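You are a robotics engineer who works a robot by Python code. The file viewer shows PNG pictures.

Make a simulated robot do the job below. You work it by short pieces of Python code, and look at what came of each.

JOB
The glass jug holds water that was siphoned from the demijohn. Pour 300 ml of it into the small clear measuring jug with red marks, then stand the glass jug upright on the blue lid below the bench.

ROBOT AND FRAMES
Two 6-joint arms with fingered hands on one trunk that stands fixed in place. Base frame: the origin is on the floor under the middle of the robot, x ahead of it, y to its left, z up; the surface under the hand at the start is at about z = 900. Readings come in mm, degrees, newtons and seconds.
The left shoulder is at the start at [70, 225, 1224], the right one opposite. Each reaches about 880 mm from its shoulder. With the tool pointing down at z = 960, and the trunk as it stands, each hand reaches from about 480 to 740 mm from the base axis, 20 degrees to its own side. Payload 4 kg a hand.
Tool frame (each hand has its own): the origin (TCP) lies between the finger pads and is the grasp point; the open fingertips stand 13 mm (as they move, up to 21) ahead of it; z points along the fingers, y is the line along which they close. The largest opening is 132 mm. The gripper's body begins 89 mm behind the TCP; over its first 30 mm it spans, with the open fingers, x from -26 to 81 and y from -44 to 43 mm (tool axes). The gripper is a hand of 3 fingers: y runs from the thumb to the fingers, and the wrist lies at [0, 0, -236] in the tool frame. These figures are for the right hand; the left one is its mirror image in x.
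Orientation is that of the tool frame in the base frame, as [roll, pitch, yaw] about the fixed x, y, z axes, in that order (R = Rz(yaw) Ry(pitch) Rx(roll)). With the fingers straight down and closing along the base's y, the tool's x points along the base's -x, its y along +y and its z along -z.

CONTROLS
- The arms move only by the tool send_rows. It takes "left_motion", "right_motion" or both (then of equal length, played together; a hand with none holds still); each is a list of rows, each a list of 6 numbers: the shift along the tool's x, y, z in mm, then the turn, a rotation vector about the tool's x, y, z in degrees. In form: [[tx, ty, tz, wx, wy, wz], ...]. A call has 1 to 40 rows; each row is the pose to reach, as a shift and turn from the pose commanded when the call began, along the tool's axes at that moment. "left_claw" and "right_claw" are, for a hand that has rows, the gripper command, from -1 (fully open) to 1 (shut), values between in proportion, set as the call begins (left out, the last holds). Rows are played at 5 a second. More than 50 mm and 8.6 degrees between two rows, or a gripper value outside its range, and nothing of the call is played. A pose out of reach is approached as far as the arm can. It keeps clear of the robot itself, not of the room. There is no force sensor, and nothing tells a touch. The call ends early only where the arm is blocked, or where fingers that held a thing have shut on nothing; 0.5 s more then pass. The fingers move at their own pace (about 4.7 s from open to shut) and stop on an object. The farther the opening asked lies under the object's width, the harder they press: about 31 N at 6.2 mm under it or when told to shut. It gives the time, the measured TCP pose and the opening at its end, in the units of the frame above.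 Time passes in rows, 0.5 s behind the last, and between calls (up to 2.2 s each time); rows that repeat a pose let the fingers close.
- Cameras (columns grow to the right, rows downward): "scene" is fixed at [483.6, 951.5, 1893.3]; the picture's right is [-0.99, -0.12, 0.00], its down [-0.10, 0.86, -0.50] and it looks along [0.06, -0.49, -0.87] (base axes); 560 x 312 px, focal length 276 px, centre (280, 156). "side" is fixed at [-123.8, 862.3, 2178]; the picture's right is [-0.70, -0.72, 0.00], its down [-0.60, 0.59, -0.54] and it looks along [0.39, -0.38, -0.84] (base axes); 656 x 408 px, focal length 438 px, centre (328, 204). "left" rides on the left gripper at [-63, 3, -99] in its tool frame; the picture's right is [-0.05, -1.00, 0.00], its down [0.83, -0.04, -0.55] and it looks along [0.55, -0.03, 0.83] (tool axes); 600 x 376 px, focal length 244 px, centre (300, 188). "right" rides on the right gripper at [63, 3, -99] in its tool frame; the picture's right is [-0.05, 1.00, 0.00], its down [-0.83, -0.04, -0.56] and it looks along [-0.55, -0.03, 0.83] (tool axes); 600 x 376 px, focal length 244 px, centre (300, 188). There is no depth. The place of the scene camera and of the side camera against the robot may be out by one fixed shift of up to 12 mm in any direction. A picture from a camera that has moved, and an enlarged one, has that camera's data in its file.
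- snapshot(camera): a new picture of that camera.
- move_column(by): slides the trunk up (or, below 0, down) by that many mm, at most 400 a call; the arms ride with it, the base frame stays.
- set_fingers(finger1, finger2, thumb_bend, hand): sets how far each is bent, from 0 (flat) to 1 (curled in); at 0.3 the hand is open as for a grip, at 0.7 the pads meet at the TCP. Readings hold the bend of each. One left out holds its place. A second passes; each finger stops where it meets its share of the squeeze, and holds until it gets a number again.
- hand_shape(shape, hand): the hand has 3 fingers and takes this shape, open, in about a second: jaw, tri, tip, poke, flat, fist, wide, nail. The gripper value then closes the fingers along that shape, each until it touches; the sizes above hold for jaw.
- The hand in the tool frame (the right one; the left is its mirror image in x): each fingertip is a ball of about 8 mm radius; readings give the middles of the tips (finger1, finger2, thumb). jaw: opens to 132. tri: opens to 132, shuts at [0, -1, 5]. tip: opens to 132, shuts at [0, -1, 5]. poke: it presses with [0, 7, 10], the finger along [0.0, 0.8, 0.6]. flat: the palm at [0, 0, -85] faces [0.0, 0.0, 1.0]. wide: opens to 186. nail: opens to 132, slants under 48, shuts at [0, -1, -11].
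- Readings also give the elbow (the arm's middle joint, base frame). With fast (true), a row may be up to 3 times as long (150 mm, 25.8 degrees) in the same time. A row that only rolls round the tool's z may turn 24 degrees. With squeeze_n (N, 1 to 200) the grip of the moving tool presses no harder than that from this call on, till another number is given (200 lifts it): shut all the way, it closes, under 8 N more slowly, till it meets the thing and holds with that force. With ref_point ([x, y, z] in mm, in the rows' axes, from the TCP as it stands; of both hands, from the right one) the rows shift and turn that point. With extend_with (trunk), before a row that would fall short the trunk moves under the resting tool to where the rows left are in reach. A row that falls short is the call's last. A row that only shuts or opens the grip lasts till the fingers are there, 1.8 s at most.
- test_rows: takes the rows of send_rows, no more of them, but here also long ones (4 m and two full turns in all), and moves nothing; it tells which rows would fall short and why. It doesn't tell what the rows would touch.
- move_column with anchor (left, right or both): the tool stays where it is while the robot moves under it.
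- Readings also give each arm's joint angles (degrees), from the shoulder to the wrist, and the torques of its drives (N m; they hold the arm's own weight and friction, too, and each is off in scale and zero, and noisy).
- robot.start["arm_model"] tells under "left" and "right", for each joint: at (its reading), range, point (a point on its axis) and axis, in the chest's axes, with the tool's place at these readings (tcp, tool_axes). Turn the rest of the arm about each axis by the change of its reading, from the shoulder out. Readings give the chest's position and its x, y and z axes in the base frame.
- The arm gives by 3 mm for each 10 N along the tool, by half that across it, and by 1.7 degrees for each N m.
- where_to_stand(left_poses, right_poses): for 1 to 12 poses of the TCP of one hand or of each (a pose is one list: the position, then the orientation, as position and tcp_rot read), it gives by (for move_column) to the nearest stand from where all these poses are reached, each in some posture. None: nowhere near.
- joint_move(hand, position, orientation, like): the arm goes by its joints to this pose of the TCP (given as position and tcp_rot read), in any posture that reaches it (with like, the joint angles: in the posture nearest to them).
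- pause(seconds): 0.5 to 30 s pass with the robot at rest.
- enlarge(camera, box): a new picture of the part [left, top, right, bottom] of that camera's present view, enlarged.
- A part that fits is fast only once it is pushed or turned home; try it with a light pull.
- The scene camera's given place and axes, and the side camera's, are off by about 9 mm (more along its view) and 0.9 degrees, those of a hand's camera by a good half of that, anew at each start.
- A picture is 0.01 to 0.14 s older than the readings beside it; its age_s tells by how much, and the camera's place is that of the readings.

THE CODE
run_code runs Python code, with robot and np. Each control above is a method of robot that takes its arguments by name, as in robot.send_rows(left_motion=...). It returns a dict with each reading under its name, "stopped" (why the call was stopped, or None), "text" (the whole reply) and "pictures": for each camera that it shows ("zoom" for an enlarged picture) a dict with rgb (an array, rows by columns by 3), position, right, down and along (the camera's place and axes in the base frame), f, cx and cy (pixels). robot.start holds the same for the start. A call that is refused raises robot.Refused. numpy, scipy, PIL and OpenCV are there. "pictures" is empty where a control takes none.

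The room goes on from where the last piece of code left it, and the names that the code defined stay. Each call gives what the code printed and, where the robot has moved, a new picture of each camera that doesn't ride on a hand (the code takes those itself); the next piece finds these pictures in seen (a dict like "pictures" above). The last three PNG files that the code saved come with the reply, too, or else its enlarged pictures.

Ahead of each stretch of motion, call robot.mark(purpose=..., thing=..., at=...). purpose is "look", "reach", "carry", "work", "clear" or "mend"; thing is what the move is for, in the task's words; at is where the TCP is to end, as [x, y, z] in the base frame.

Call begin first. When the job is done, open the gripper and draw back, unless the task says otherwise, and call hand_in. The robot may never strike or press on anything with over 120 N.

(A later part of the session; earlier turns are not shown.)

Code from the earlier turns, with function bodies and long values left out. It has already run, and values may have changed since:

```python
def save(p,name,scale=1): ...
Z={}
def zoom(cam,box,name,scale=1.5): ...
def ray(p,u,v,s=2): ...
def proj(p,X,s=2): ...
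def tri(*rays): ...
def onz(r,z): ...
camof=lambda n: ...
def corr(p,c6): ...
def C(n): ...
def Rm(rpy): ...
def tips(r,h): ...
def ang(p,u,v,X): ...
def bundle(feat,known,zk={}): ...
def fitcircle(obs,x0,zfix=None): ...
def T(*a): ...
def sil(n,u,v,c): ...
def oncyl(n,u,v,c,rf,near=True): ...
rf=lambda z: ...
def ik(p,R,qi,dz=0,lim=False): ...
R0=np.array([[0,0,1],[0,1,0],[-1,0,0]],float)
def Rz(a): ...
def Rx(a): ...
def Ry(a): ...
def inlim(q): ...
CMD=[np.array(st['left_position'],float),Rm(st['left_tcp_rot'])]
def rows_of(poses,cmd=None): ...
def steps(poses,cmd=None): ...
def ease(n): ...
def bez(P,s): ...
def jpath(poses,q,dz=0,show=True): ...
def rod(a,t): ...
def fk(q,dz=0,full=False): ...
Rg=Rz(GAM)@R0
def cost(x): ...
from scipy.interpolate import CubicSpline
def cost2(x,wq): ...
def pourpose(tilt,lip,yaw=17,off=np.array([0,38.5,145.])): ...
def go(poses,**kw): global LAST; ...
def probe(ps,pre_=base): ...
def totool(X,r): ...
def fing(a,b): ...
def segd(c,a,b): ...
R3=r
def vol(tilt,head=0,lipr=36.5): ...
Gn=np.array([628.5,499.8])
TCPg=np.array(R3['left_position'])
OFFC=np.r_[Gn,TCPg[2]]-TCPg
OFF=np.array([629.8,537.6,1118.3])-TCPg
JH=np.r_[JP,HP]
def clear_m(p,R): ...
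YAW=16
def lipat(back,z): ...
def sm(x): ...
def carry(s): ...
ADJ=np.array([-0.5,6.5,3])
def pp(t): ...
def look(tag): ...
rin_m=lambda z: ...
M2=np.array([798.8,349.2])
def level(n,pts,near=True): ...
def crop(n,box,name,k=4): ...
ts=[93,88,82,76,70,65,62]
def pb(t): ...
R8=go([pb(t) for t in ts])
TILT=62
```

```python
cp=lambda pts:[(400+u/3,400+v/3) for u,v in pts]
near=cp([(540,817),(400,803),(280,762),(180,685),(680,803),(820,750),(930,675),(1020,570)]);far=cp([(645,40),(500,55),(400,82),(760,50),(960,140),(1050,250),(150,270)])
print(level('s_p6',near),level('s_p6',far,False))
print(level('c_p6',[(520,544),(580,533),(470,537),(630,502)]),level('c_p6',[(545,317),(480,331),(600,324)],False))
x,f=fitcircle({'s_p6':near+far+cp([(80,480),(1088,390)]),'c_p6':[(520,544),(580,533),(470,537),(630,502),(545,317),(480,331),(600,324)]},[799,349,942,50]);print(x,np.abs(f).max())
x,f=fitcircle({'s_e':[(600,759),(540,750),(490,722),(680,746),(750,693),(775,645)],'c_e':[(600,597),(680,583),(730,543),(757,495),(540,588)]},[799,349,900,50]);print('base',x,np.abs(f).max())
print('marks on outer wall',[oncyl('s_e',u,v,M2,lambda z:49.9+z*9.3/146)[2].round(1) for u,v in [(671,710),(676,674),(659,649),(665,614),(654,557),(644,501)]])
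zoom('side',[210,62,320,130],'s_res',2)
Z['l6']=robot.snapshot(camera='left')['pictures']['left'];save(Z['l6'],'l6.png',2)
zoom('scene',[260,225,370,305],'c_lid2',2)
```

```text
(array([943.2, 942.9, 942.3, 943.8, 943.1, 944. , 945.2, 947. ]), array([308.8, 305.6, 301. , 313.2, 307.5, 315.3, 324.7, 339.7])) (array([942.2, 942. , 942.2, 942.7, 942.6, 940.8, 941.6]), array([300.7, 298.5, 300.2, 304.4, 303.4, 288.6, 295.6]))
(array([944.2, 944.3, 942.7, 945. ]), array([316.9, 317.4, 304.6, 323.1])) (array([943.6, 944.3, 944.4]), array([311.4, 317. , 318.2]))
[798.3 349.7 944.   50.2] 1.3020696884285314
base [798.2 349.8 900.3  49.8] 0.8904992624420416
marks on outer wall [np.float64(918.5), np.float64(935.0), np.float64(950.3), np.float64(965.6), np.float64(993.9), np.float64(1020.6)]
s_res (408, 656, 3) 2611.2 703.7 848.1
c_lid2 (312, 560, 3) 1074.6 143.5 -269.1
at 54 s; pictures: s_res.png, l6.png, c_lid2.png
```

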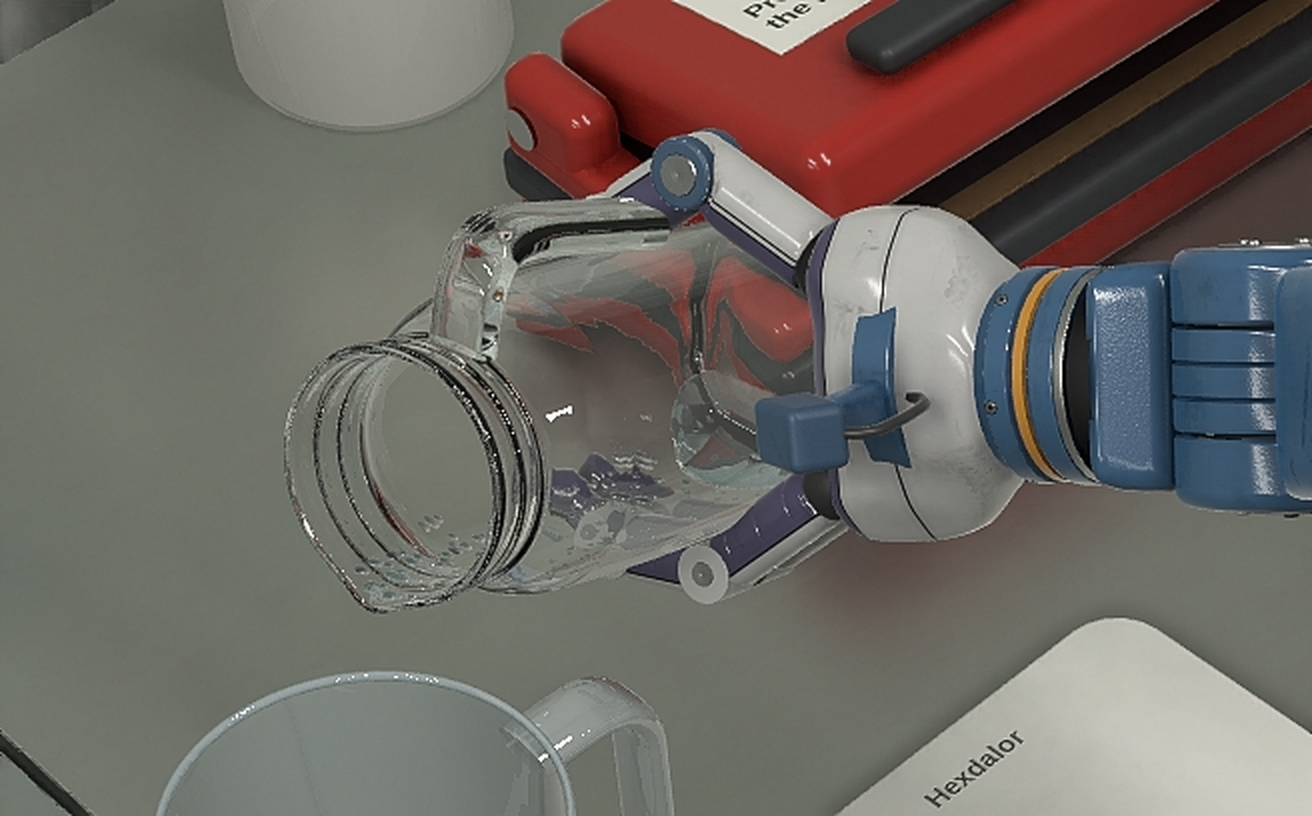

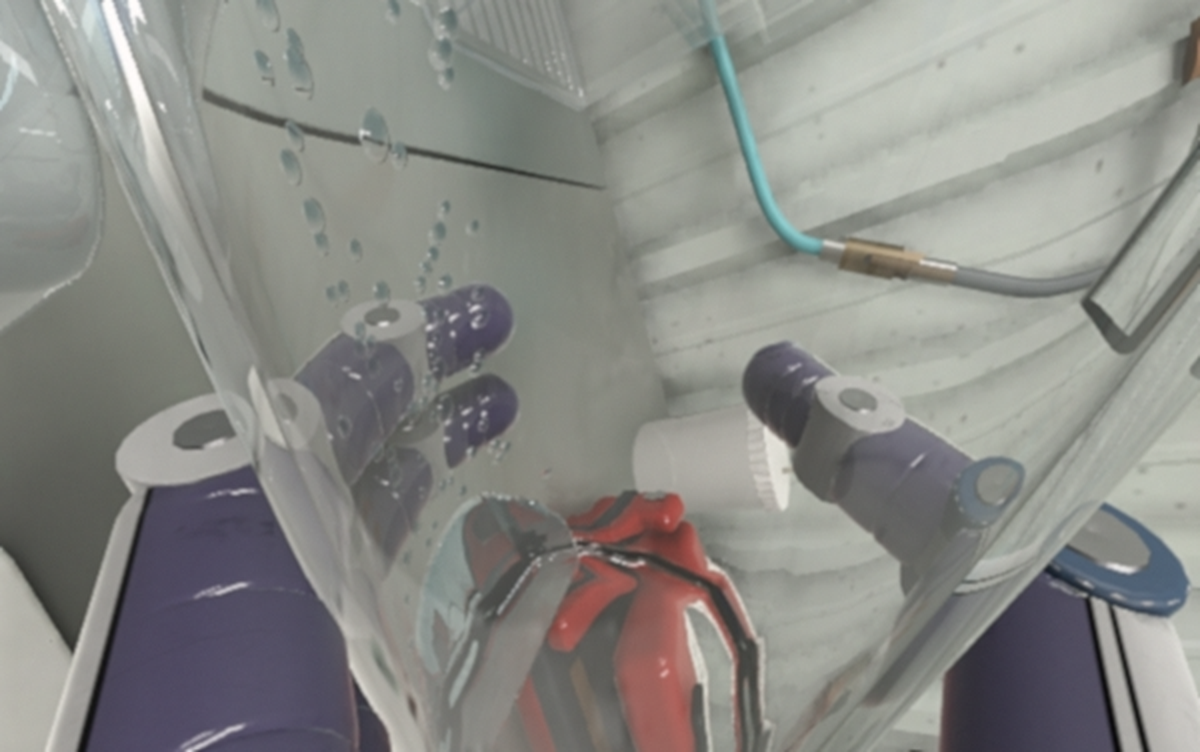

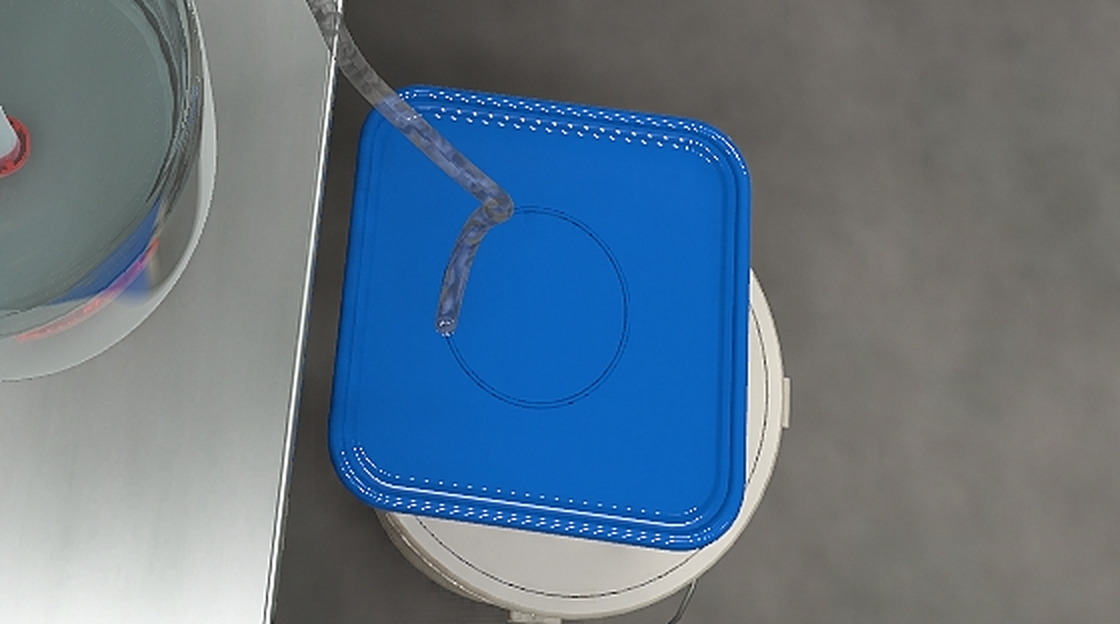

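```python
def match(n1,pts1,n2,pts2,zr):
    pts2=np.array(pts2,float);d=np.concatenate([np.linspace(pts2[i],pts2[i+1],40) for i in range(len(pts2)-1)]);out=[]
    for u,v in pts1:
        c=[tri(ray(C(n1),u,v),ray(C(n2),*q)) for q in d];c=[x for x in c if zr[0]<x[0][2]<zr[1]];b=min(c,key=lambda x:x[1][0]);out.append(b[0]);print(b[0],b[1][0].round(1))
    return out
low=match('s_lid',[(478,10),(505,80),(530,145),(560,206),(540,243),(522,272),(510,299)],'c_lid2',[(322,10),(345,52),(385,100),(440,150),(500,205),(472,232),(455,275),(445,325)],(600,1000))
HOSE=np.array([[636,700,1355],[620,660,1326],[616,647,1289],[607,641,1245],[594,642,1195],[578,647,1147],[559,655,1094],[538,662,1043],[519,671,987],[499,682,929]]+low)
HD=np.concatenate([np.linspace(HOSE[i],HOSE[i+1],8) for i in range(len(HOSE)-1)])
print('lid ring',fitcircle({'s_lid':[(630,277),(720,360),(620,466),(531,380),(695,302),(560,308),(555,440),(690,434)],'c_lid2':[(530,207),(629,310),(540,408),(600,236),(604,380),(475,381)],'l_lid':[(748,525),(695,583),(574,485),(620,556),(725,467)]},[375,727,565,52]))
HAND=np.array([[Gn[0]+dx,Gn[1]-dy,z] for dx in(-10,10) for dy in (55,69) for z in (1004,1030,1055,1080,1100)])-TCPg
JA=np.r_[JH,HAND]
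from scipy.spatial import cKDTree
HT=cKDTree(HD)
def clears(p,R):
    X=p+JA@(R@Rg.T).T
    b=np.hypot(np.maximum(0,499-X[:,0]),np.maximum(0,X[:,2]-900)).min()
    return round(clear_m(p,R)),round(b),round(HT.query(X)[0].min()-7)
PSI=68
W=np.array([[*CMD[0],62,16],[805,222,1132,48,9],[715,305,1140,18,6],[610,415,1072,1,18],[505,520,1022,0,36],[425,585,985,0,46],[372,615,885,0,PSI-20]],float)
u=np.r_[0,np.cumsum(np.linalg.norm(np.diff(W[:,:3],axis=0),axis=1))];u/=u[-1]
from scipy.interpolate import PchipInterpolator
sp=CubicSpline(u,W[:,:3],bc_type='natural');sa=PchipInterpolator(u,W[:,3:])
poses=[(sp(s),Rz(sa(s)[1])@Rx(-sa(s)[0])@Rg) for s in ease(34)]
q=np.array(R8['left_joint angles'])
for p,R in poses:
    q,e=ik(p,R,q);print(p,q,round(e,1),clears(p,R))
print(steps(poses).max(0));print(robot.test_rows(left_motion=rows_of(poses))['text'])
down_poses=poses
Rp=Rz(PSI)@R0;JC=np.array([338,711.])
PL=np.r_[JC,565+73.9]-Rz(PSI-20)@OFFC
for dz in [-150,-175]:
  for p in [PL+[0,0,22],PL,PL-115*Rp[:,2]+[0,0,15],PL-150*Rp[:,2]+[0,0,30]]:
    print(dz,p,ik(p,Rp,q,dz),clears(p,Rp))
```

```text
[476.4 691.2 860.5] 0.1
[452.2 700.2 826.4] 0.1
[429.9 708.3 792.8] 0.1
[415.6 711.5 734.9] 0.0
[426.5 727.  681.8] 0.1
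[429.1 741.9 658.4] 0.0
[429.8 754.1 636. ] 0.3
lid ring (array([377.1, 727.2, 565. ,  53.6]), array([-0.2, -0.3, -0.1,  0.1, -0.5,  0.7, -0.1, -0.5, -0.1,  0.2,  0.4,  1.2,  0.5, -0.1, -0. , -0.1, -0.8, -0.2, -0.2]))
[ 867.5  206.2 1078.9] [113.9 -12.9   0.   59.4  71.7  35.3 100. ] 0.0 (16, 115, 366)
[ 860.2  206.9 1086.2] [116.5 -13.1   0.   63.4  69.   35.1 102. ] 0.0 (14, 121, 361)
[ 850.9  208.  1095.3] [119.5 -13.3   0.   68.   65.9  35.1 104. ] 0.0 (21, 129, 355)
[ 839.8  209.8 1105.7] [122.7 -13.5   0.   73.   62.4  35.2 105.9] 0.0 (33, 137, 348)
[ 827.   212.9 1116.7] [126.1 -13.8   0.   78.1  58.8  35.7 107.4] 0.0 (38, 146, 340)
[ 812.5  218.3 1127.3] [129.5 -13.9   0.   83.4  55.1  36.6 108.2] 0.0 (39, 155, 330)
[ 796.6  227.  1136.4] [132.5 -13.8   0.   88.6  51.6  38.3 108.3] 0.0 (45, 162, 320)
[ 779.3  239.8 1142.8] [135.  -13.2   0.   93.9  47.7  41.3 106.9] 0.0 (48, 165, 309)
[ 761.   256.3 1146.1] [136.8 -11.8   0.   99.2  43.3  45.7 104.3] 0.0 (42, 166, 298)
[ 741.9  275.7 1146. ] [137.7  -9.5   0.  104.4  38.7  51.3 100.9] 0.0 (47, 165, 287)
[ 722.5  296.8 1142.3] [138.   -6.    0.  109.1  34.1  57.5  97.4] 0.0 (41, 162, 274)
[ 703.2  317.8 1135.3] [137.7  -1.9   0.  113.2  30.   63.5  94.3] 0.0 (40, 155, 259)
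[ 684.2  338.1 1125.3] [136.5   1.9   0.  116.2  27.7  69.6  90.7] 0.0 (47, 146, 245)
[ 665.4  357.8 1113. ] [134.6   5.2   0.  118.3  26.6  75.5  87.2] 0.0 (61, 136, 233)
[ 646.7  377.1 1099.3] [132.2   8.2   0.  119.8  26.4  81.   84.3] 0.0 (68, 123, 223)
[ 627.9  396.4 1085. ] [129.7  11.2   0.  120.7  26.4  85.9  82.4] 0.0 (80, 110, 207)
[ 609.1  416.  1071.3] [127.5  14.7   0.  121.5  25.9  89.9  81.4] 0.0 (100, 97, 190)
[ 589.8  436.1 1059.1] [125.7  18.4   0.  122.2  25.6  93.4  80.9] 0.0 (123, 85, 173)
[ 570.2  456.5 1048.2] [124.   21.8   0.  122.5  25.9  96.3  80.5] 0.0 (145, 74, 156)
[ 550.1  476.9 1038.7] [122.6  25.4   0.  122.6  26.3  98.9  80.1] 0.0 (168, 65, 141)
[ 529.5  497.2 1030.4] [121.6  29.4   0.  122.7  26.1 101.4  79.6] 0.0 (193, 56, 128)
[ 508.3  517.  1023.1] [120.8  34.2   0.  123.   24.7 103.7  78.5] 0.0 (216, 49, 120)
[ 486.8  536.1 1016.4] [120.4  39.5   0.  123.2  22.6 106.   76.9] 0.0 (240, 43, 115)
[ 465.9  553.6 1009.3] [120.   44.4   0.  123.1  20.7 107.9  75.6] 0.0 (263, 37, 111)
[ 446.7  568.9 1000.6] [119.1  48.8   0.  122.7  18.7 109.3  74.7] 0.0 (285, 39, 107)
[430.  581.4 989.4] [117.5  52.2   0.  122.   16.6 110.2  74.5] 0.0 (304, 47, 102)
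[416.3 590.9 975.6] [114.9  54.1   0.  120.8  14.9 110.6  75.7] 0.0 (320, 58, 99)
[405.3 597.9 959.9] [111.2  53.6   0.  119.1  15.5 110.4  78.9] 0.0 (332, 58, 98)
[396.4 603.1 943.7] [107.1  51.8   0.  117.   17.3 109.8  83. ] 0.0 (342, 58, 97)
[389.1 606.9 928.1] [103.   49.5   0.  114.9  19.6 109.   87.1] 0.0 (350, 62, 96)
[383.2 609.8 913.9] [ 99.3  47.4   0.  112.8  21.8 108.2  90.7] 0.0 (357, 67, 96)
[378.4 612.1 901.7] [ 96.3  45.5   0.  110.9  23.6 107.3  93.5] 0.0 (362, 72, 96)
[374.6 613.8 892. ] [ 93.8  44.1   0.  109.4  25.  106.6  95.5] 0.0 (366, 76, 95)
[372. 615. 885.] [ 92.1  43.1   0.  108.2  26.  106.1  97. ] 0.0 (369, 78, 95)
[30.4  7.2]
every row is in reach
left fingertips at the last pose, as now bent (base frame): [[341.0, 632.0, 895.0], [342.0, 632.0, 871.0], [405.0, 604.0, 883.0]]
-150 [353.  739.5 660.9] (array([ 72.2,  45.2,   0. ,  77.9,  23.8,  85.9, 102.8]), np.float64(3.6894405703325786e-13)) (453, 97, 23)
-150 [353.  739.5 638.9] (array([ 66.5,  41.4,   0. ,  72.2,  28.2,  83.3, 104.6]), np.float64(3.647869705235333e-13)) (453, 97, 25)
-150 [309.9 632.8 653.9] (array([ 70.9,  35.7,   0. ,  94.8,  34. , 101.5, 111.6]), np.float64(3.8857105272394557e-13)) (432, 141, 111)
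-150 [296.8 600.4 668.9] (array([ 72.6,  33.6,   0. , 102.3,  36.9, 106.8, 114.6]), np.float64(1.7250339965424955e-13)) (431, 154, 139)
-175 [353.  739.5 660.9] (array([79. , 50.1,  0. , 83.8, 18.3, 88.6, 99.3]), np.float64(4.745573433462645e-13)) (453, 97, 23)
-175 [353.  739.5 638.9] (array([ 73. ,  45.7,   0. ,  78.7,  23.2,  86.3, 102.4]), np.float64(2.5313665453987987e-13)) (453, 97, 25)
-175 [309.9 632.8 653.9] (array([ 76.2,  40.2,   0. , 100.5,  29.4, 104.7, 109. ]), np.float64(2.3550615622331376e-13)) (432, 141, 111)
-175 [296.8 600.4 668.9] (array([ 77.6,  38.2,   0. , 107.7,  32.4, 110.2, 112. ]), np.float64(5.166729540617888e-13)) (431, 154, 139)
at 54 s; pictures: scene, side
```

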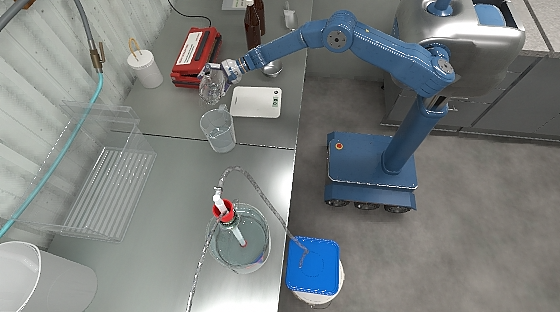

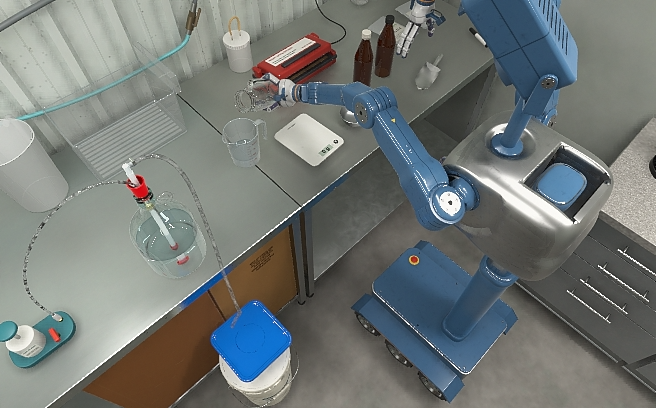

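```python
W=np.array([[*CMD[0],62,16],[852,207,1110,58,13],[800,224,1143,47,9],[715,305,1143,18,6],[610,415,1072,1,18],[505,520,1022,0,37],[425,585,985,0,47],[365,618,880,0,PSI-20]],float)
u=np.r_[0,np.cumsum(np.linalg.norm(np.diff(W[:,:3],axis=0),axis=1))];u/=u[-1]
sp=CubicSpline(u,W[:,:3],bc_type='natural');sa=PchipInterpolator(u,W[:,3:])
poses=[(sp(s),Rz(sa(s)[1])@Rx(-sa(s)[0])@Rg) for s in ease(34)]
cl=np.array([clears(*x) for x in poses]);print(cl[:6,0],cl.min(0),steps(poses).max(0))
t=robot.test_rows(left_motion=rows_of(poses))['text'];print(t)
if 'every row' in t and cl.min()>=18:
    robot.mark(purpose='carry',thing='glass jug to the blue lid',at=[353,740,639])
    R9=go(poses)
    if R9['stopped'] is None:
        r=robot.move_column(by=-150);print(r['text']);R10=r
        CMD[0]=CMD[0]+[0,0,-150]
    Z['l7']=robot.snapshot(camera='left')['pictures']['left'];save(Z['l7'],'l7.png',2)
    zoom('scene',[245,185,405,305],'c_l1',2)
    zoom('side',[170,250,370,390],'s_l1',2)
```

```text
[19 19 27 39 46 46] [19 36 95] [31.4  7.5]
every row is in reach
left fingertips at the last pose, as now bent (base frame): [[334.0, 635.0, 890.0], [335.0, 635.0, 866.0], [398.0, 607.0, 878.0]]
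stopped None t 61.4 pos [364.3, 619.6, 878.0] err [-0.7  1.6 -2. ] roterr [-0.06, -0.08, 0.1] w 54.8
 q [90.5, 43.1, 0.0, 107.6, 26.2, 106.1, 98.3] tq [11.52, -0.34, 0.09, -0.67, 0.3, 2.18, 0.06] chest [24.2, 1.2, 1223.4] tips [[-11.8, 33.5, 3.9], [11.7, 34.1, 3.7], [0.2, -35.4, 2.1]] bend [0.54, 0.54, 0.51]
time_s: 64.0
left_position: [363.7, 617.9, 729.0]
left_tcp_rot: [-99.8, 90.0, -31.7]
left_gripper_width: 54.8
left_shape: jaw
left_bend: [0.54, 0.54, 0.51]
left_fingertips: [[-11.8, 33.5, 3.9], [11.7, 34.1, 3.7], [0.2, -35.4, 2.1]]
left_joint angles: [90.5, 42.7, 0.0, 107.3, 26.5, 105.8, 98.3]
left_joint torques: [11.59, -0.33, 0.19, -1.19, 0.3, 2.15, 0.14]
left_elbow: [306.6, 443.3, 1046.4]
right_position: [546.5, -224.1, 1091.2]
right_tcp_rot: [-179.9, -0.2, 180.0]
right_gripper_width: 132.0
right_shape: jaw
right_bend: [0.3, 0.3, 0.3]
right_fingertips: [[11.8, 74.3, 4.9], [-12.3, 74.3, 5.0], [-0.2, -75.2, 4.8]]
right_joint angles: [160.7, 0.0, 0.0, 81.9, 0.0, -77.9, -90.0]
right_joint torques: [12.86, -1.85, -0.71, -6.33, 0.03, 0.12, 0.15]
right_elbow: [204.2, -225.5, 1367.4]
trunk travel left (down, up): [-607.0, 233.0]
chest position: [20.6, 1.3, 1073.5]
chest axes: [[0.9998, 0.0, -0.0192], [0.0, 1.0, -0.0006], [0.0192, 0.0006, 0.9998]]
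c_l1 (312, 560, 3) 716.4 163.0 -75.4
s_l1 (408, 656, 3) 1276.0 497.0 -134.1
at 65 s; pictures: scene, side, l7.png, c_l1.png, s_l1.png
```

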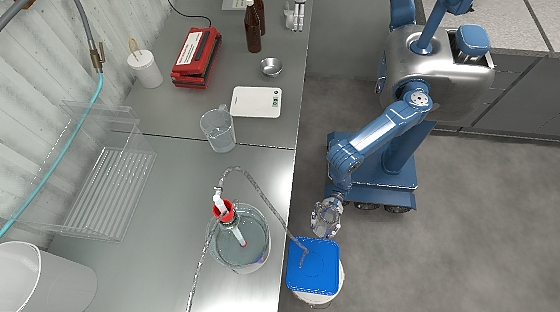

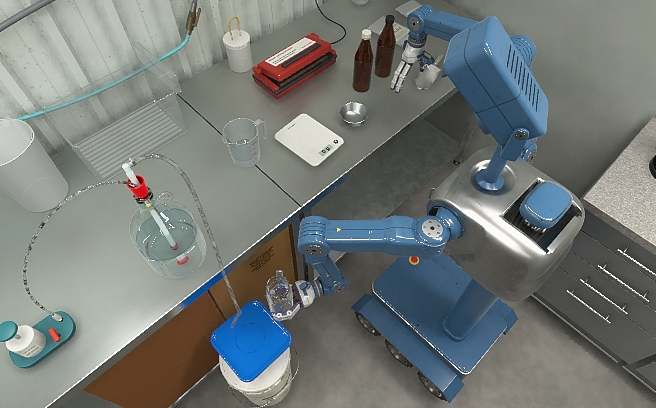

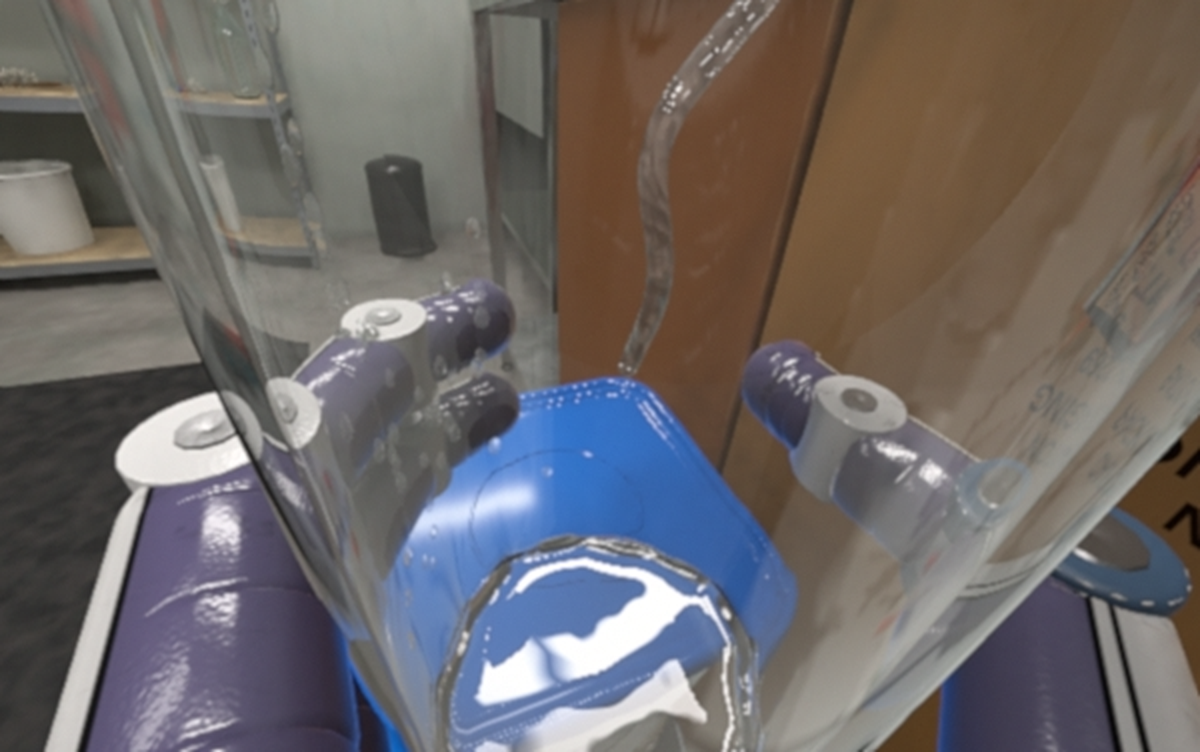

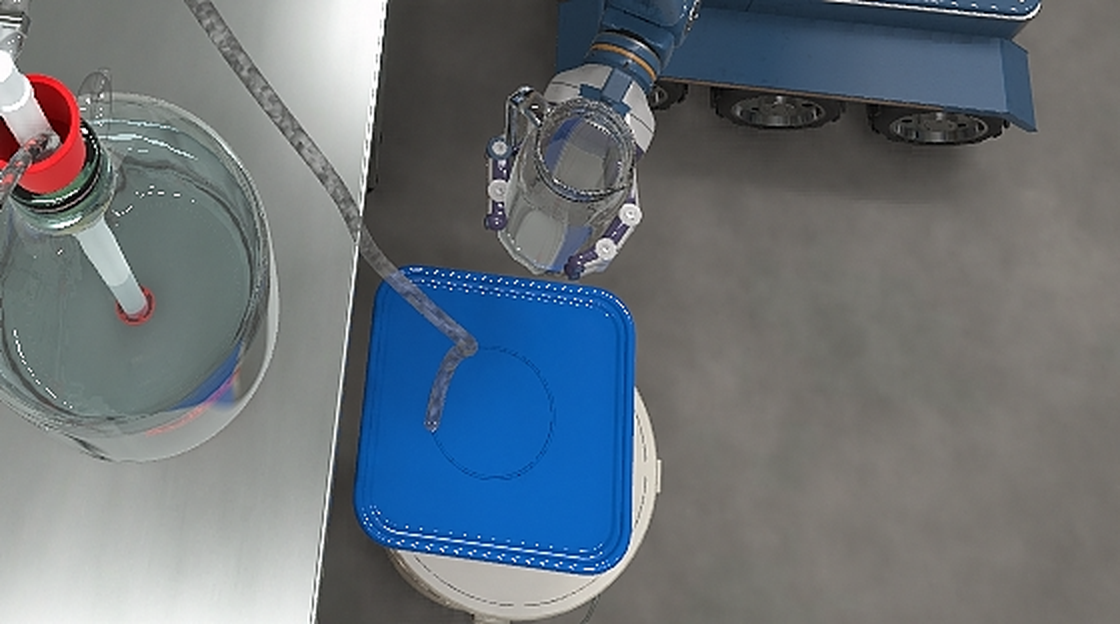

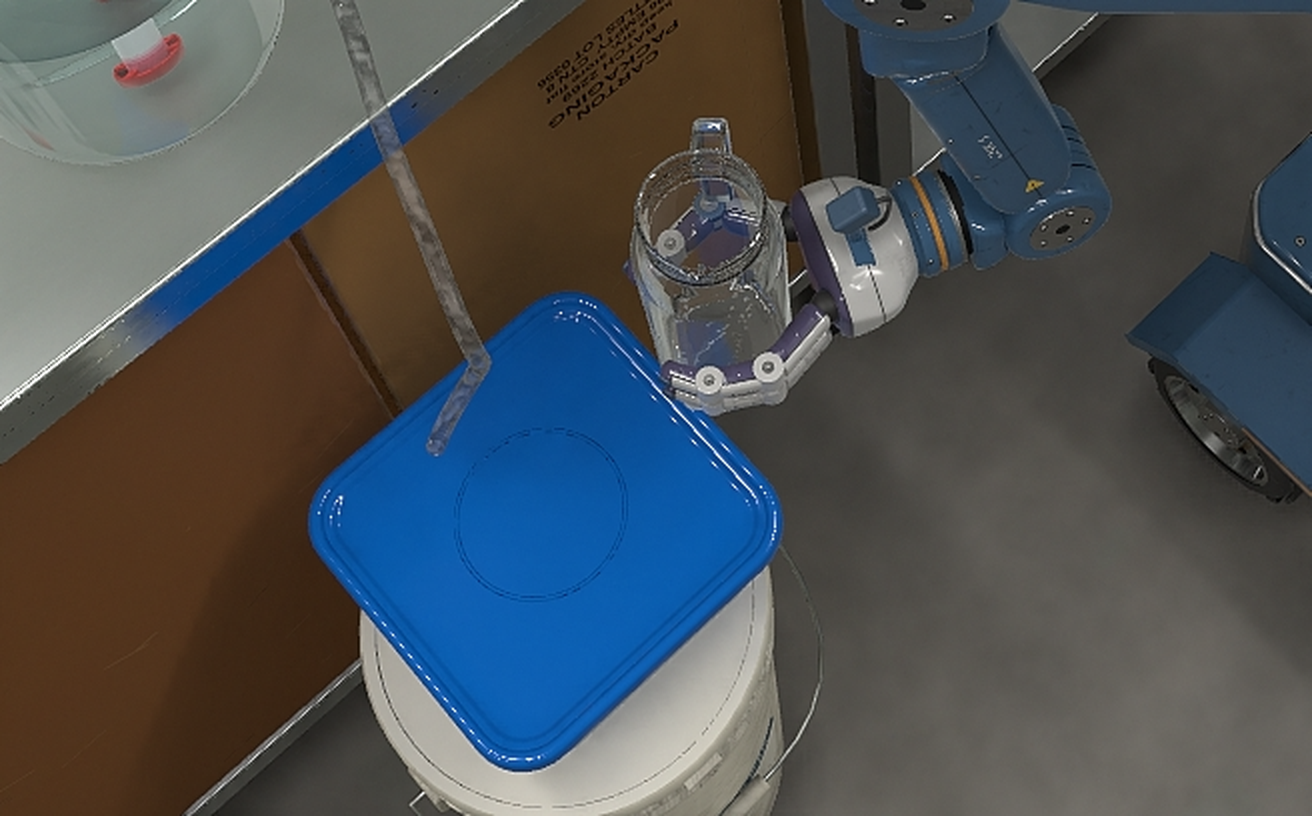

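```python
zoom('scene',[268,218,370,282],'c_l2',2)
zoom('side',[200,292,320,367],'s_l2',2)
zoom('left',[190,170,410,308],'l_l2',2)
print('ring',fitcircle({'s_lid':[(630,277),(720,360),(620,466),(531,380),(695,302),(560,308),(555,440),(690,434)],'c_lid2':[(530,207),(629,310),(540,408),(600,236),(604,380),(475,381)],'l7':[(555,449),(500,468),(615,472),(642,520),(475,505)]},[375,727,565,52]))
print('hose end',T(('l7',627,369),('s_lid',510,299),('c_lid2',445,325)))
hl=match('l7',[(745,10),(705,60),(672,105),(656,160),(654,210),(660,260),(650,315)],'c_lid2',[(345,52),(385,100),(440,150),(500,205),(472,232),(455,275),(445,325)],(600,900))
```

```text
c_l2 (312, 560, 3) 1343.3 89.9 -302.2
s_l2 (408, 656, 3) 2381.9 697.9 -478.7
l_l2 (376, 600, 3) 665.5 300.0 49.0
ring (array([378.4, 726.3, 557.9,  53.6]), array([ 0.4, -0.9, -0.3,  1.2, -0.7,  1.8,  0.4, -1.2,  0.1,  2.4,  0.8,  2.8,  2.2, -1. ,  2.1, -1.1, -2.4, -1.5, -4.9]))
hose end (array([430.5, 753.7, 633.7]), array([0.7, 0.5, 0.7]))
[436.8 705.7 802.9] 0.1
[426.7 709.5 788.6] 0.2
[417.8 712.6 774.5] 0.0
[432.7 748.2 749.4] 0.0
[431.2 742.  729. ] 0.0
[423.9 718.3 714.2] 0.1
[416.4 707.7 693.4] 0.0
at 65 s; pictures: c_l2.png, s_l2.png, l_l2.png
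```

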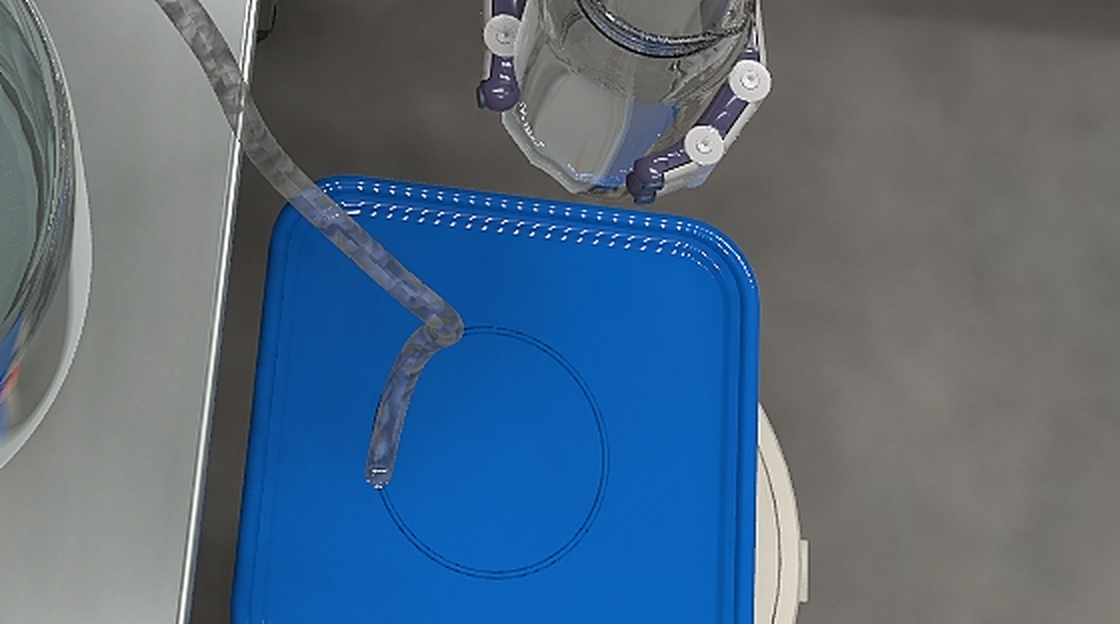

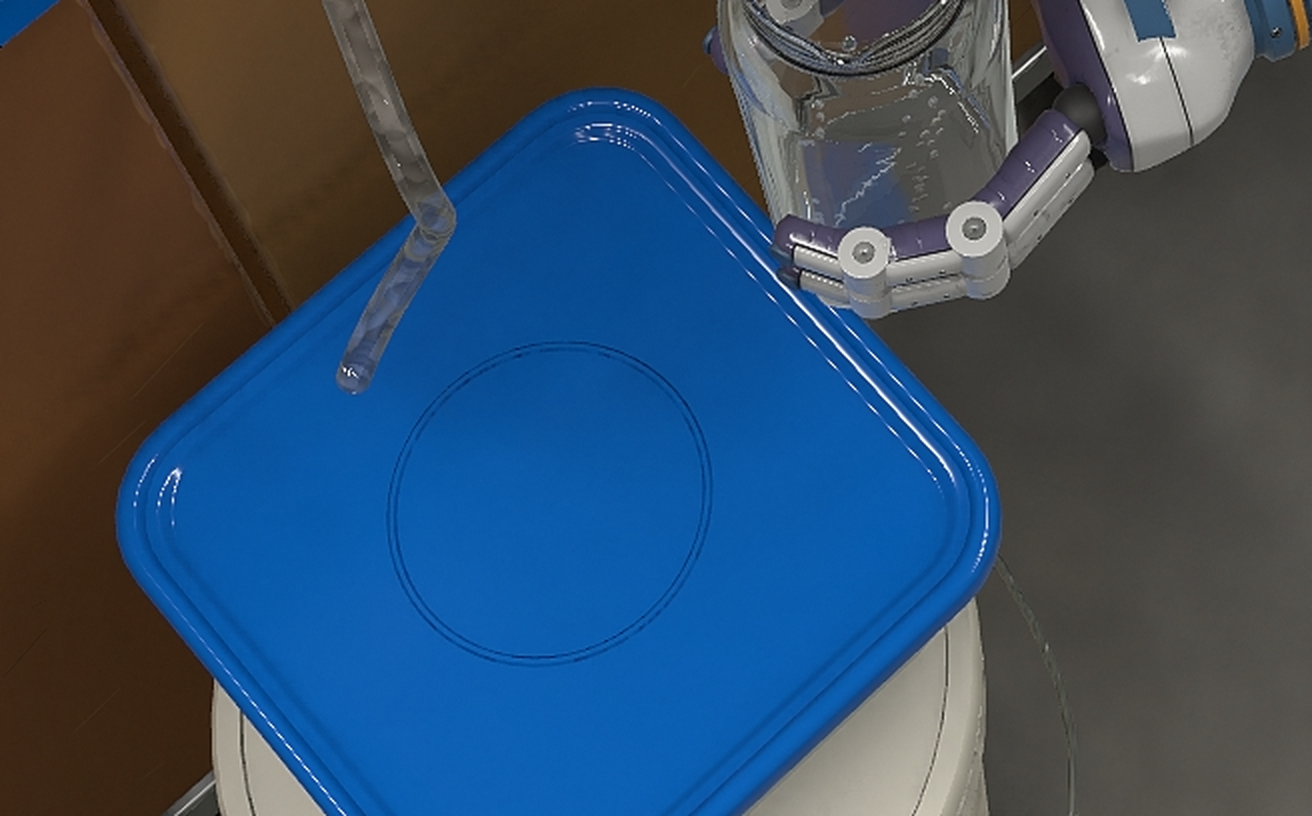

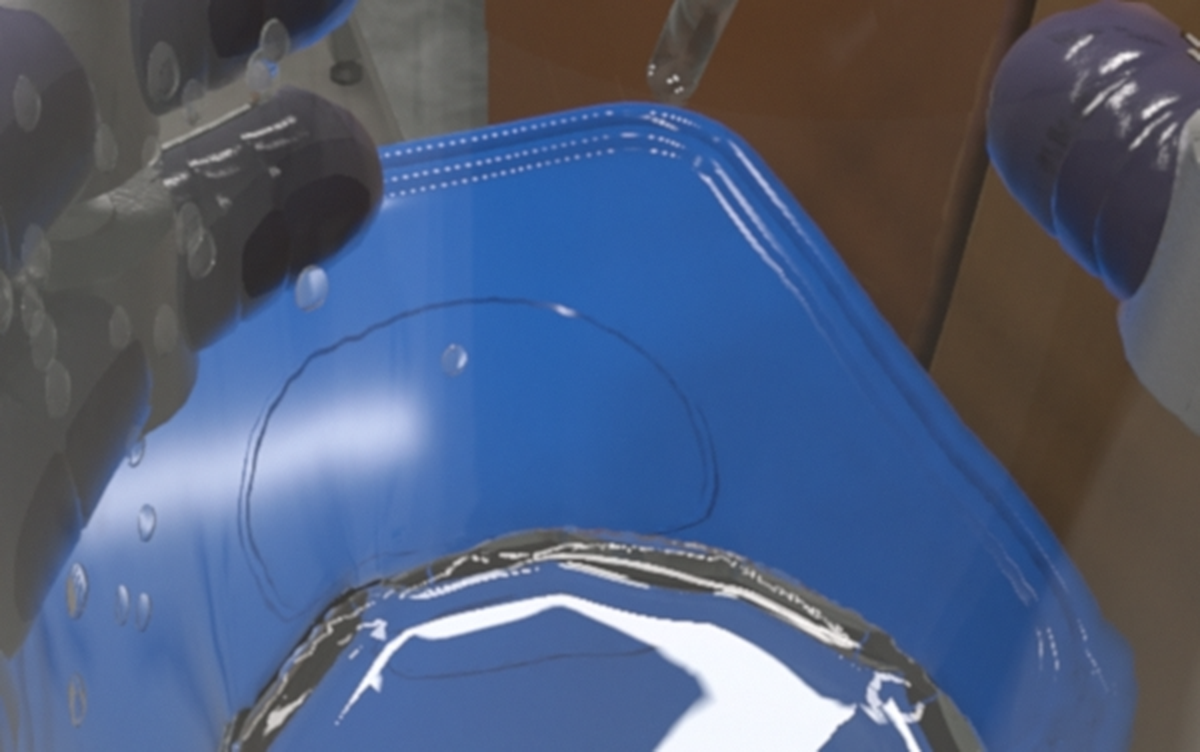

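```python
for nm,a,b,c,d in [('fDIP',(366,518),(428,522),(864,251),(704,145)),('fPIP',(461,580),(539,517),(974,228),(751,78))]:
    X,e=T(('s_g2',*a),('c_g2',*b));k=totool(X,R3);Y,e2=T(('s_l2',*c),('c_l2',*d))
    print(nm,k,'seen-pred',Y-(np.array(R10['left_position'])+Rm(R10['left_tcp_rot'])@k),e,e2)
def ringpts(n,x):
    g=Z[n]['rgb'].astype(float)[:,:,2];out=[]
    from scipy.ndimage import map_coordinates
    for a in np.radians(np.arange(0,360,5)):
        rs=np.arange(-5,5,.1)+x[3];pr=0
        for da in np.radians([-2,-1,0,1,2]):
            uv=proj(C(n),np.c_[x[0]+rs*np.cos(a+da),x[1]+rs*np.sin(a+da),x[2]+0*rs],1);pr=pr+map_coordinates(g,[uv[:,1]-.5,uv[:,0]-.5],order=1)/5
        w=np.maximum(0,np.median(pr)-pr-3)
        if w.sum()>20 and w[:15].sum()+w[-15:].sum()<5:
            r_=(w*rs).sum()/w.sum();out.append(tuple(proj(C(n),[x[0]+r_*np.cos(a),x[1]+r_*np.sin(a),x[2]])[0]))
    return out
x0_=[377.1,727.2,565,53.3]
o={n:ringpts(n,x0_) for n in ['s_l2','c_l2']};x,f=fitcircle(o,x0_);print({n:len(v) for n,v in o.items()},x,f.std())
o['l_lid']=ringpts('l_lid',x0_);x,f=fitcircle(o,x0_);print(len(o['l_lid']),x,f.std())
print('hose end',T(('s_l2',352,377),('c_l2',379,475)),T(('s_l2',352,377),('c_l2',379,475),('l_l2',672,80)))
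print('kink',T(('s_l2',437,217),('c_l2',449,329),('l7',656,160)))
```

```text
fDIP [-19.6  48.2 -11.7] seen-pred [-1.7  0.8  1.4] [0.1 0.1] [0.4 0.4]
fPIP [-21.1  54.5 -45.5] seen-pred [-1.6  1.   2.3] [0.3 0.3] [0.1 0.1]
{'s_l2': 72, 'c_l2': 59} [377.2 727.2 564.6  52.5] 0.3782548122487199
54 [376.8 727.2 565.7  52.6] 0.5896531004327898
hose end (array([429.3, 754.2, 639.3]), array([0.1, 0.1])) (array([430.4, 753.4, 633.8]), array([0.9, 1.3, 0.8]))
kink (array([411.5, 712.4, 755.5]), array([2.4, 0.6, 2.1]))
at 65 s; pictures: none, as the robot has not moved
```

```python
JC=np.array([340,712.])
PL=np.r_[JC,641]-Rz(PSI-20)@OFFC
p0=CMD[0].copy()
poses=[(bez([p0,[350,680,700],PL+[0,0,45],PL+[0,0,18],PL],s),Rp) for s in ease(16)]
for p,R in poses[1::2]:print(p,clears(p,R))
t=robot.test_rows(left_motion=rows_of(poses))['text'];print(t)
if 'every row' in t:
    robot.mark(purpose='carry',thing='glass jug onto the blue lid',at=[float(round(a)) for a in PL-[0,0,3]])
    r=go(poses)
    for i in range(4):
        if r['left_joint torques'][5]<1.3 or r['stopped']:break
        r=go([(CMD[0]-[0,0,2.2],Rp)])
    R11=r
    Z['l8']=robot.snapshot(camera='left')['pictures']['left'];save(Z['l8'],'l8.png',2)
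    zoom('scene',[268,232,370,296],'c_l3',2)
    zoom('side',[190,295,330,382],'s_l3',2)
```

```text
[361.6 633.6 722.7] (387, 89, 78)
[357.5 661.  710.9] (404, 93, 52)
[355.  692.  697.2] (423, 95, 27)
[354.4 717.7 682.7] (439, 96, 17)
[354.6 733.1 668.2] (448, 96, 19)
[354.9 739.2 655.2] (451, 96, 22)
[355.  740.4 645.8] (452, 95, 22)
[355.  740.5 641. ] (452, 95, 23)
every row is in reach
left fingertips at the last pose, as now bent (base frame): [[325.0, 757.0, 651.0], [325.0, 757.0, 627.0], [388.0, 730.0, 639.0]]
stopped None t 68.4 pos [354.1, 741.5, 641.2] err [-0.9  1.   0.2] roterr [-0.34, -0.22, -0.0] w 54.8
 q [66.9, 41.4, 0.0, 72.0, 28.2, 82.8, 104.4] tq [10.22, 5.77, -0.04, -1.83, 0.24, 1.35, 0.13] chest [20.6, 0.8, 1073.6] tips [[-11.8, 33.5, 3.9], [11.7, 34.1, 3.7], [0.2, -35.4, 2.1]] bend [0.54, 0.54, 0.51]
stopped None t 68.9 pos [354.1, 741.4, 640.9] err [-0.9  0.9  2.1] roterr [-0.28, -0.11, -0.1] w 54.8
 q [66.7, 41.4, 0.0, 71.7, 28.3, 82.5, 104.4] tq [9.47, 4.64, -0.2, -1.19, -0.18, 0.2, 0.17] chest [19.4, 0.2, 1074.3] tips [[-11.8, 33.5, 3.9], [11.7, 34.1, 3.7], [0.2, -35.4, 2.1]] bend [0.54, 0.54, 0.51]
c_l3 (312, 560, 3) 1343.3 89.9 -370.5
s_l3 (408, 656, 3) 2051.6 646.6 -426.2
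at 69 s; pictures: scene, side, l8.png, c_l3.png, s_l3.png
```

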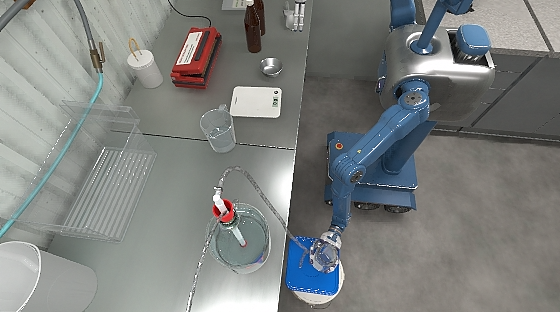

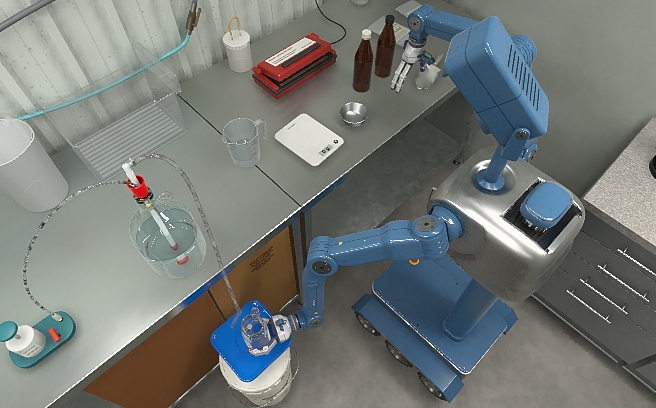

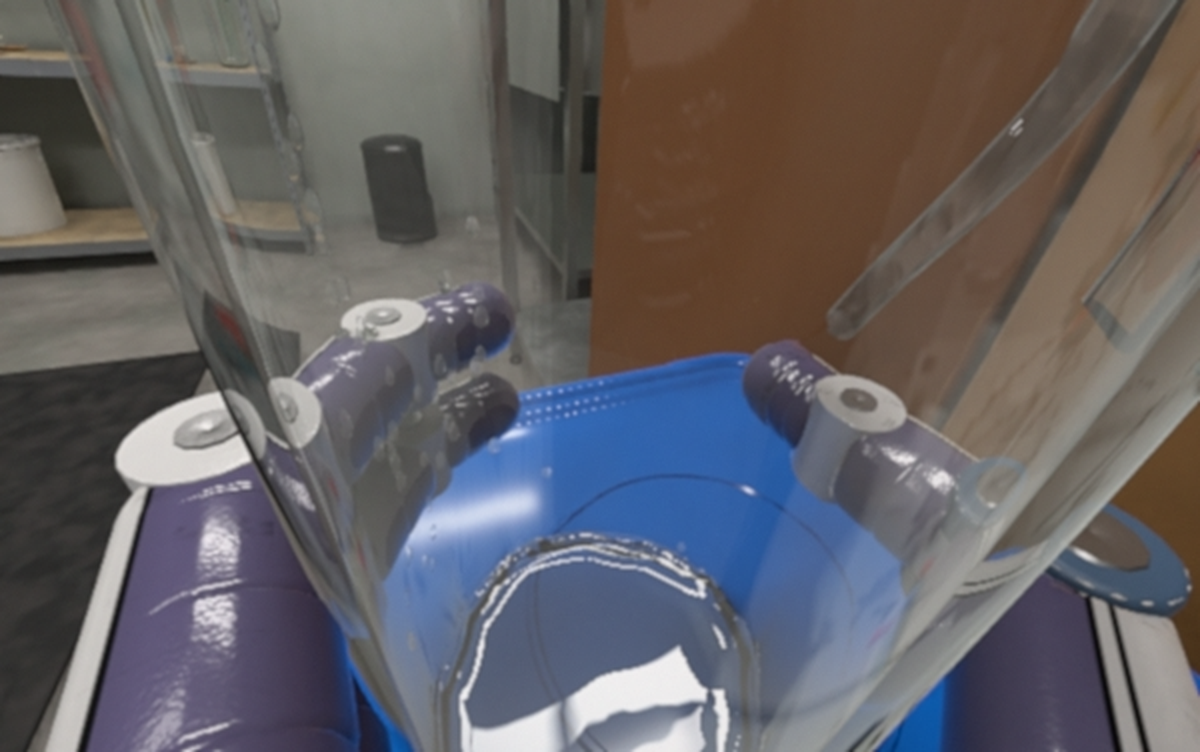

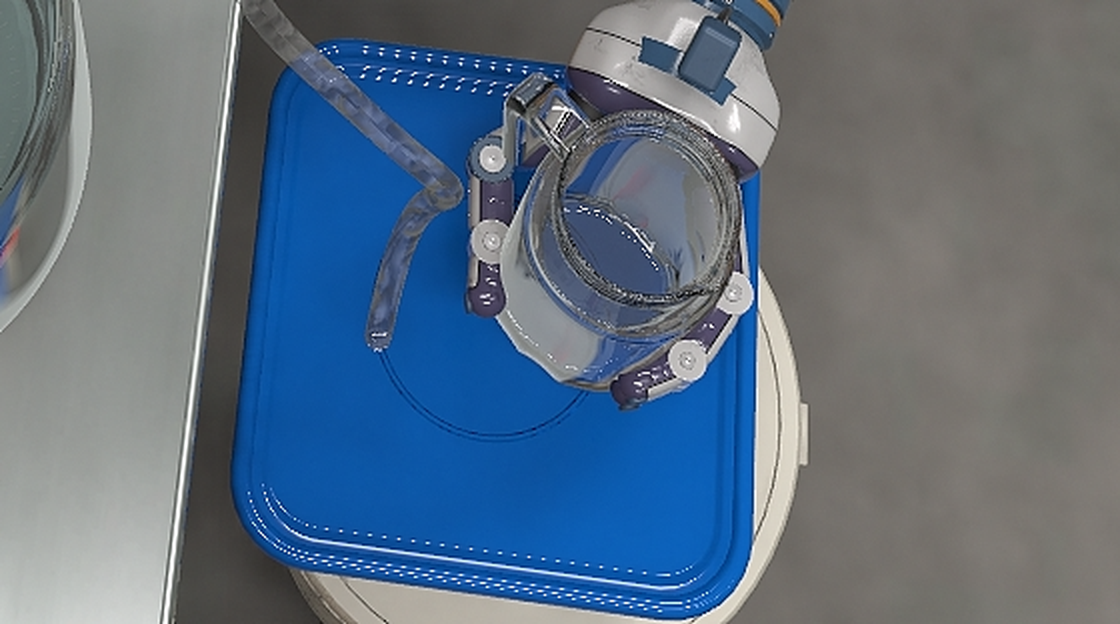

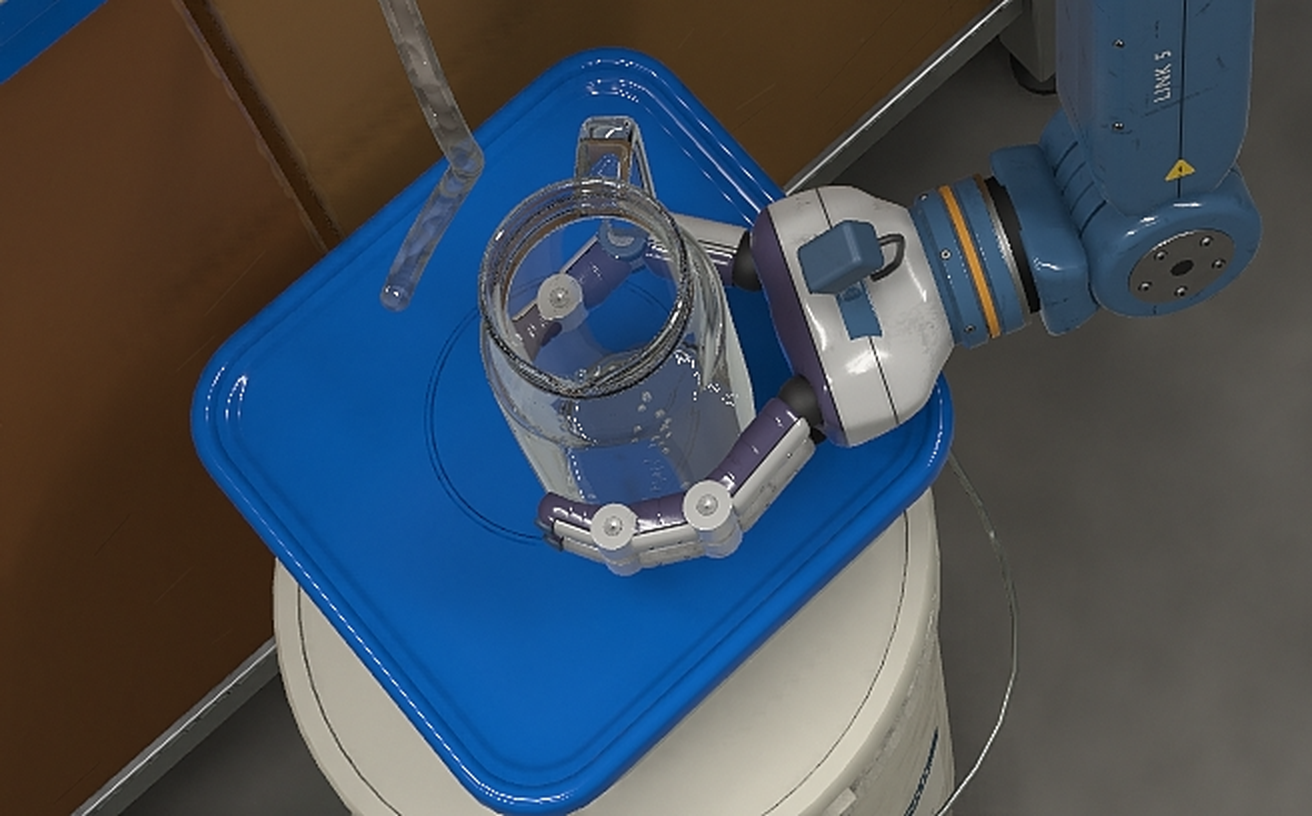

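```python
p0=CMD[0].copy();a=Rp[:,2];pe=p0-150*a+[0,0,20]
poses=[(bez([p0,p0-70*a,p0-130*a,pe],s),Rp) for s in ease(10)]
t=robot.test_rows(left_motion=rows_of(poses))['text'];print(t)
robot.mark(purpose='clear',thing='glass jug',at=[float(round(x)) for x in pe])
r=go([tuple(CMD)],left_claw=-0.75)
if r['left_gripper_width']>102 and 'every row' in t:
    r=go(poses,left_claw=-1)
R12=r
Z['l9']=robot.snapshot(camera='left')['pictures']['left'];save(Z['l9'],'l9.png',2)
zoom('scene',[268,232,370,296],'c_l4',2)
zoom('side',[190,295,330,382],'s_l4',2)
```

```text
every row is in reach
left fingertips at the last pose, as now bent (base frame): [[269.0, 618.0, 668.0], [269.0, 618.0, 644.0], [332.0, 591.0, 657.0]]
stopped None t 70.5 pos [354.1, 741.9, 638.2] err [-0.9  1.4 -0.6] roterr [0.1, -0.02, -0.0] w 115.3
 q [65.9, 40.8, 0.0, 70.9, 29.0, 82.5, 104.3] tq [9.2, 5.35, 0.24, -1.83, 0.19, 0.98, 0.11] chest [20.8, -1.1, 1074.2] tips [[-12.4, 66.1, 4.8], [12.0, 65.5, 5.8], [-0.3, -66.9, 4.3]] bend [0.35, 0.35, 0.35]
stopped None t 73.4 pos [297.1, 601.0, 656.5] err [-1.7 -0.4 -2.3] roterr [0.1, 0.0, -0.1] w 131.4
 q [70.5, 31.5, 0.0, 99.0, 39.0, 104.8, 114.9] tq [9.13, 2.71, 0.2, 0.64, 0.43, 0.92, 0.14] chest [20.8, -1.1, 1074.2] tips [[-11.8, 73.4, 4.7], [11.6, 74.0, 4.8], [-0.1, -75.1, 4.1]] bend [0.3, 0.3, 0.31]
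c_l4 (312, 560, 3) 1343.3 89.9 -370.5
s_l4 (408, 656, 3) 2051.6 646.6 -426.2
at 73 s; pictures: scene, side, l9.png, c_l4.png, s_l4.png
```

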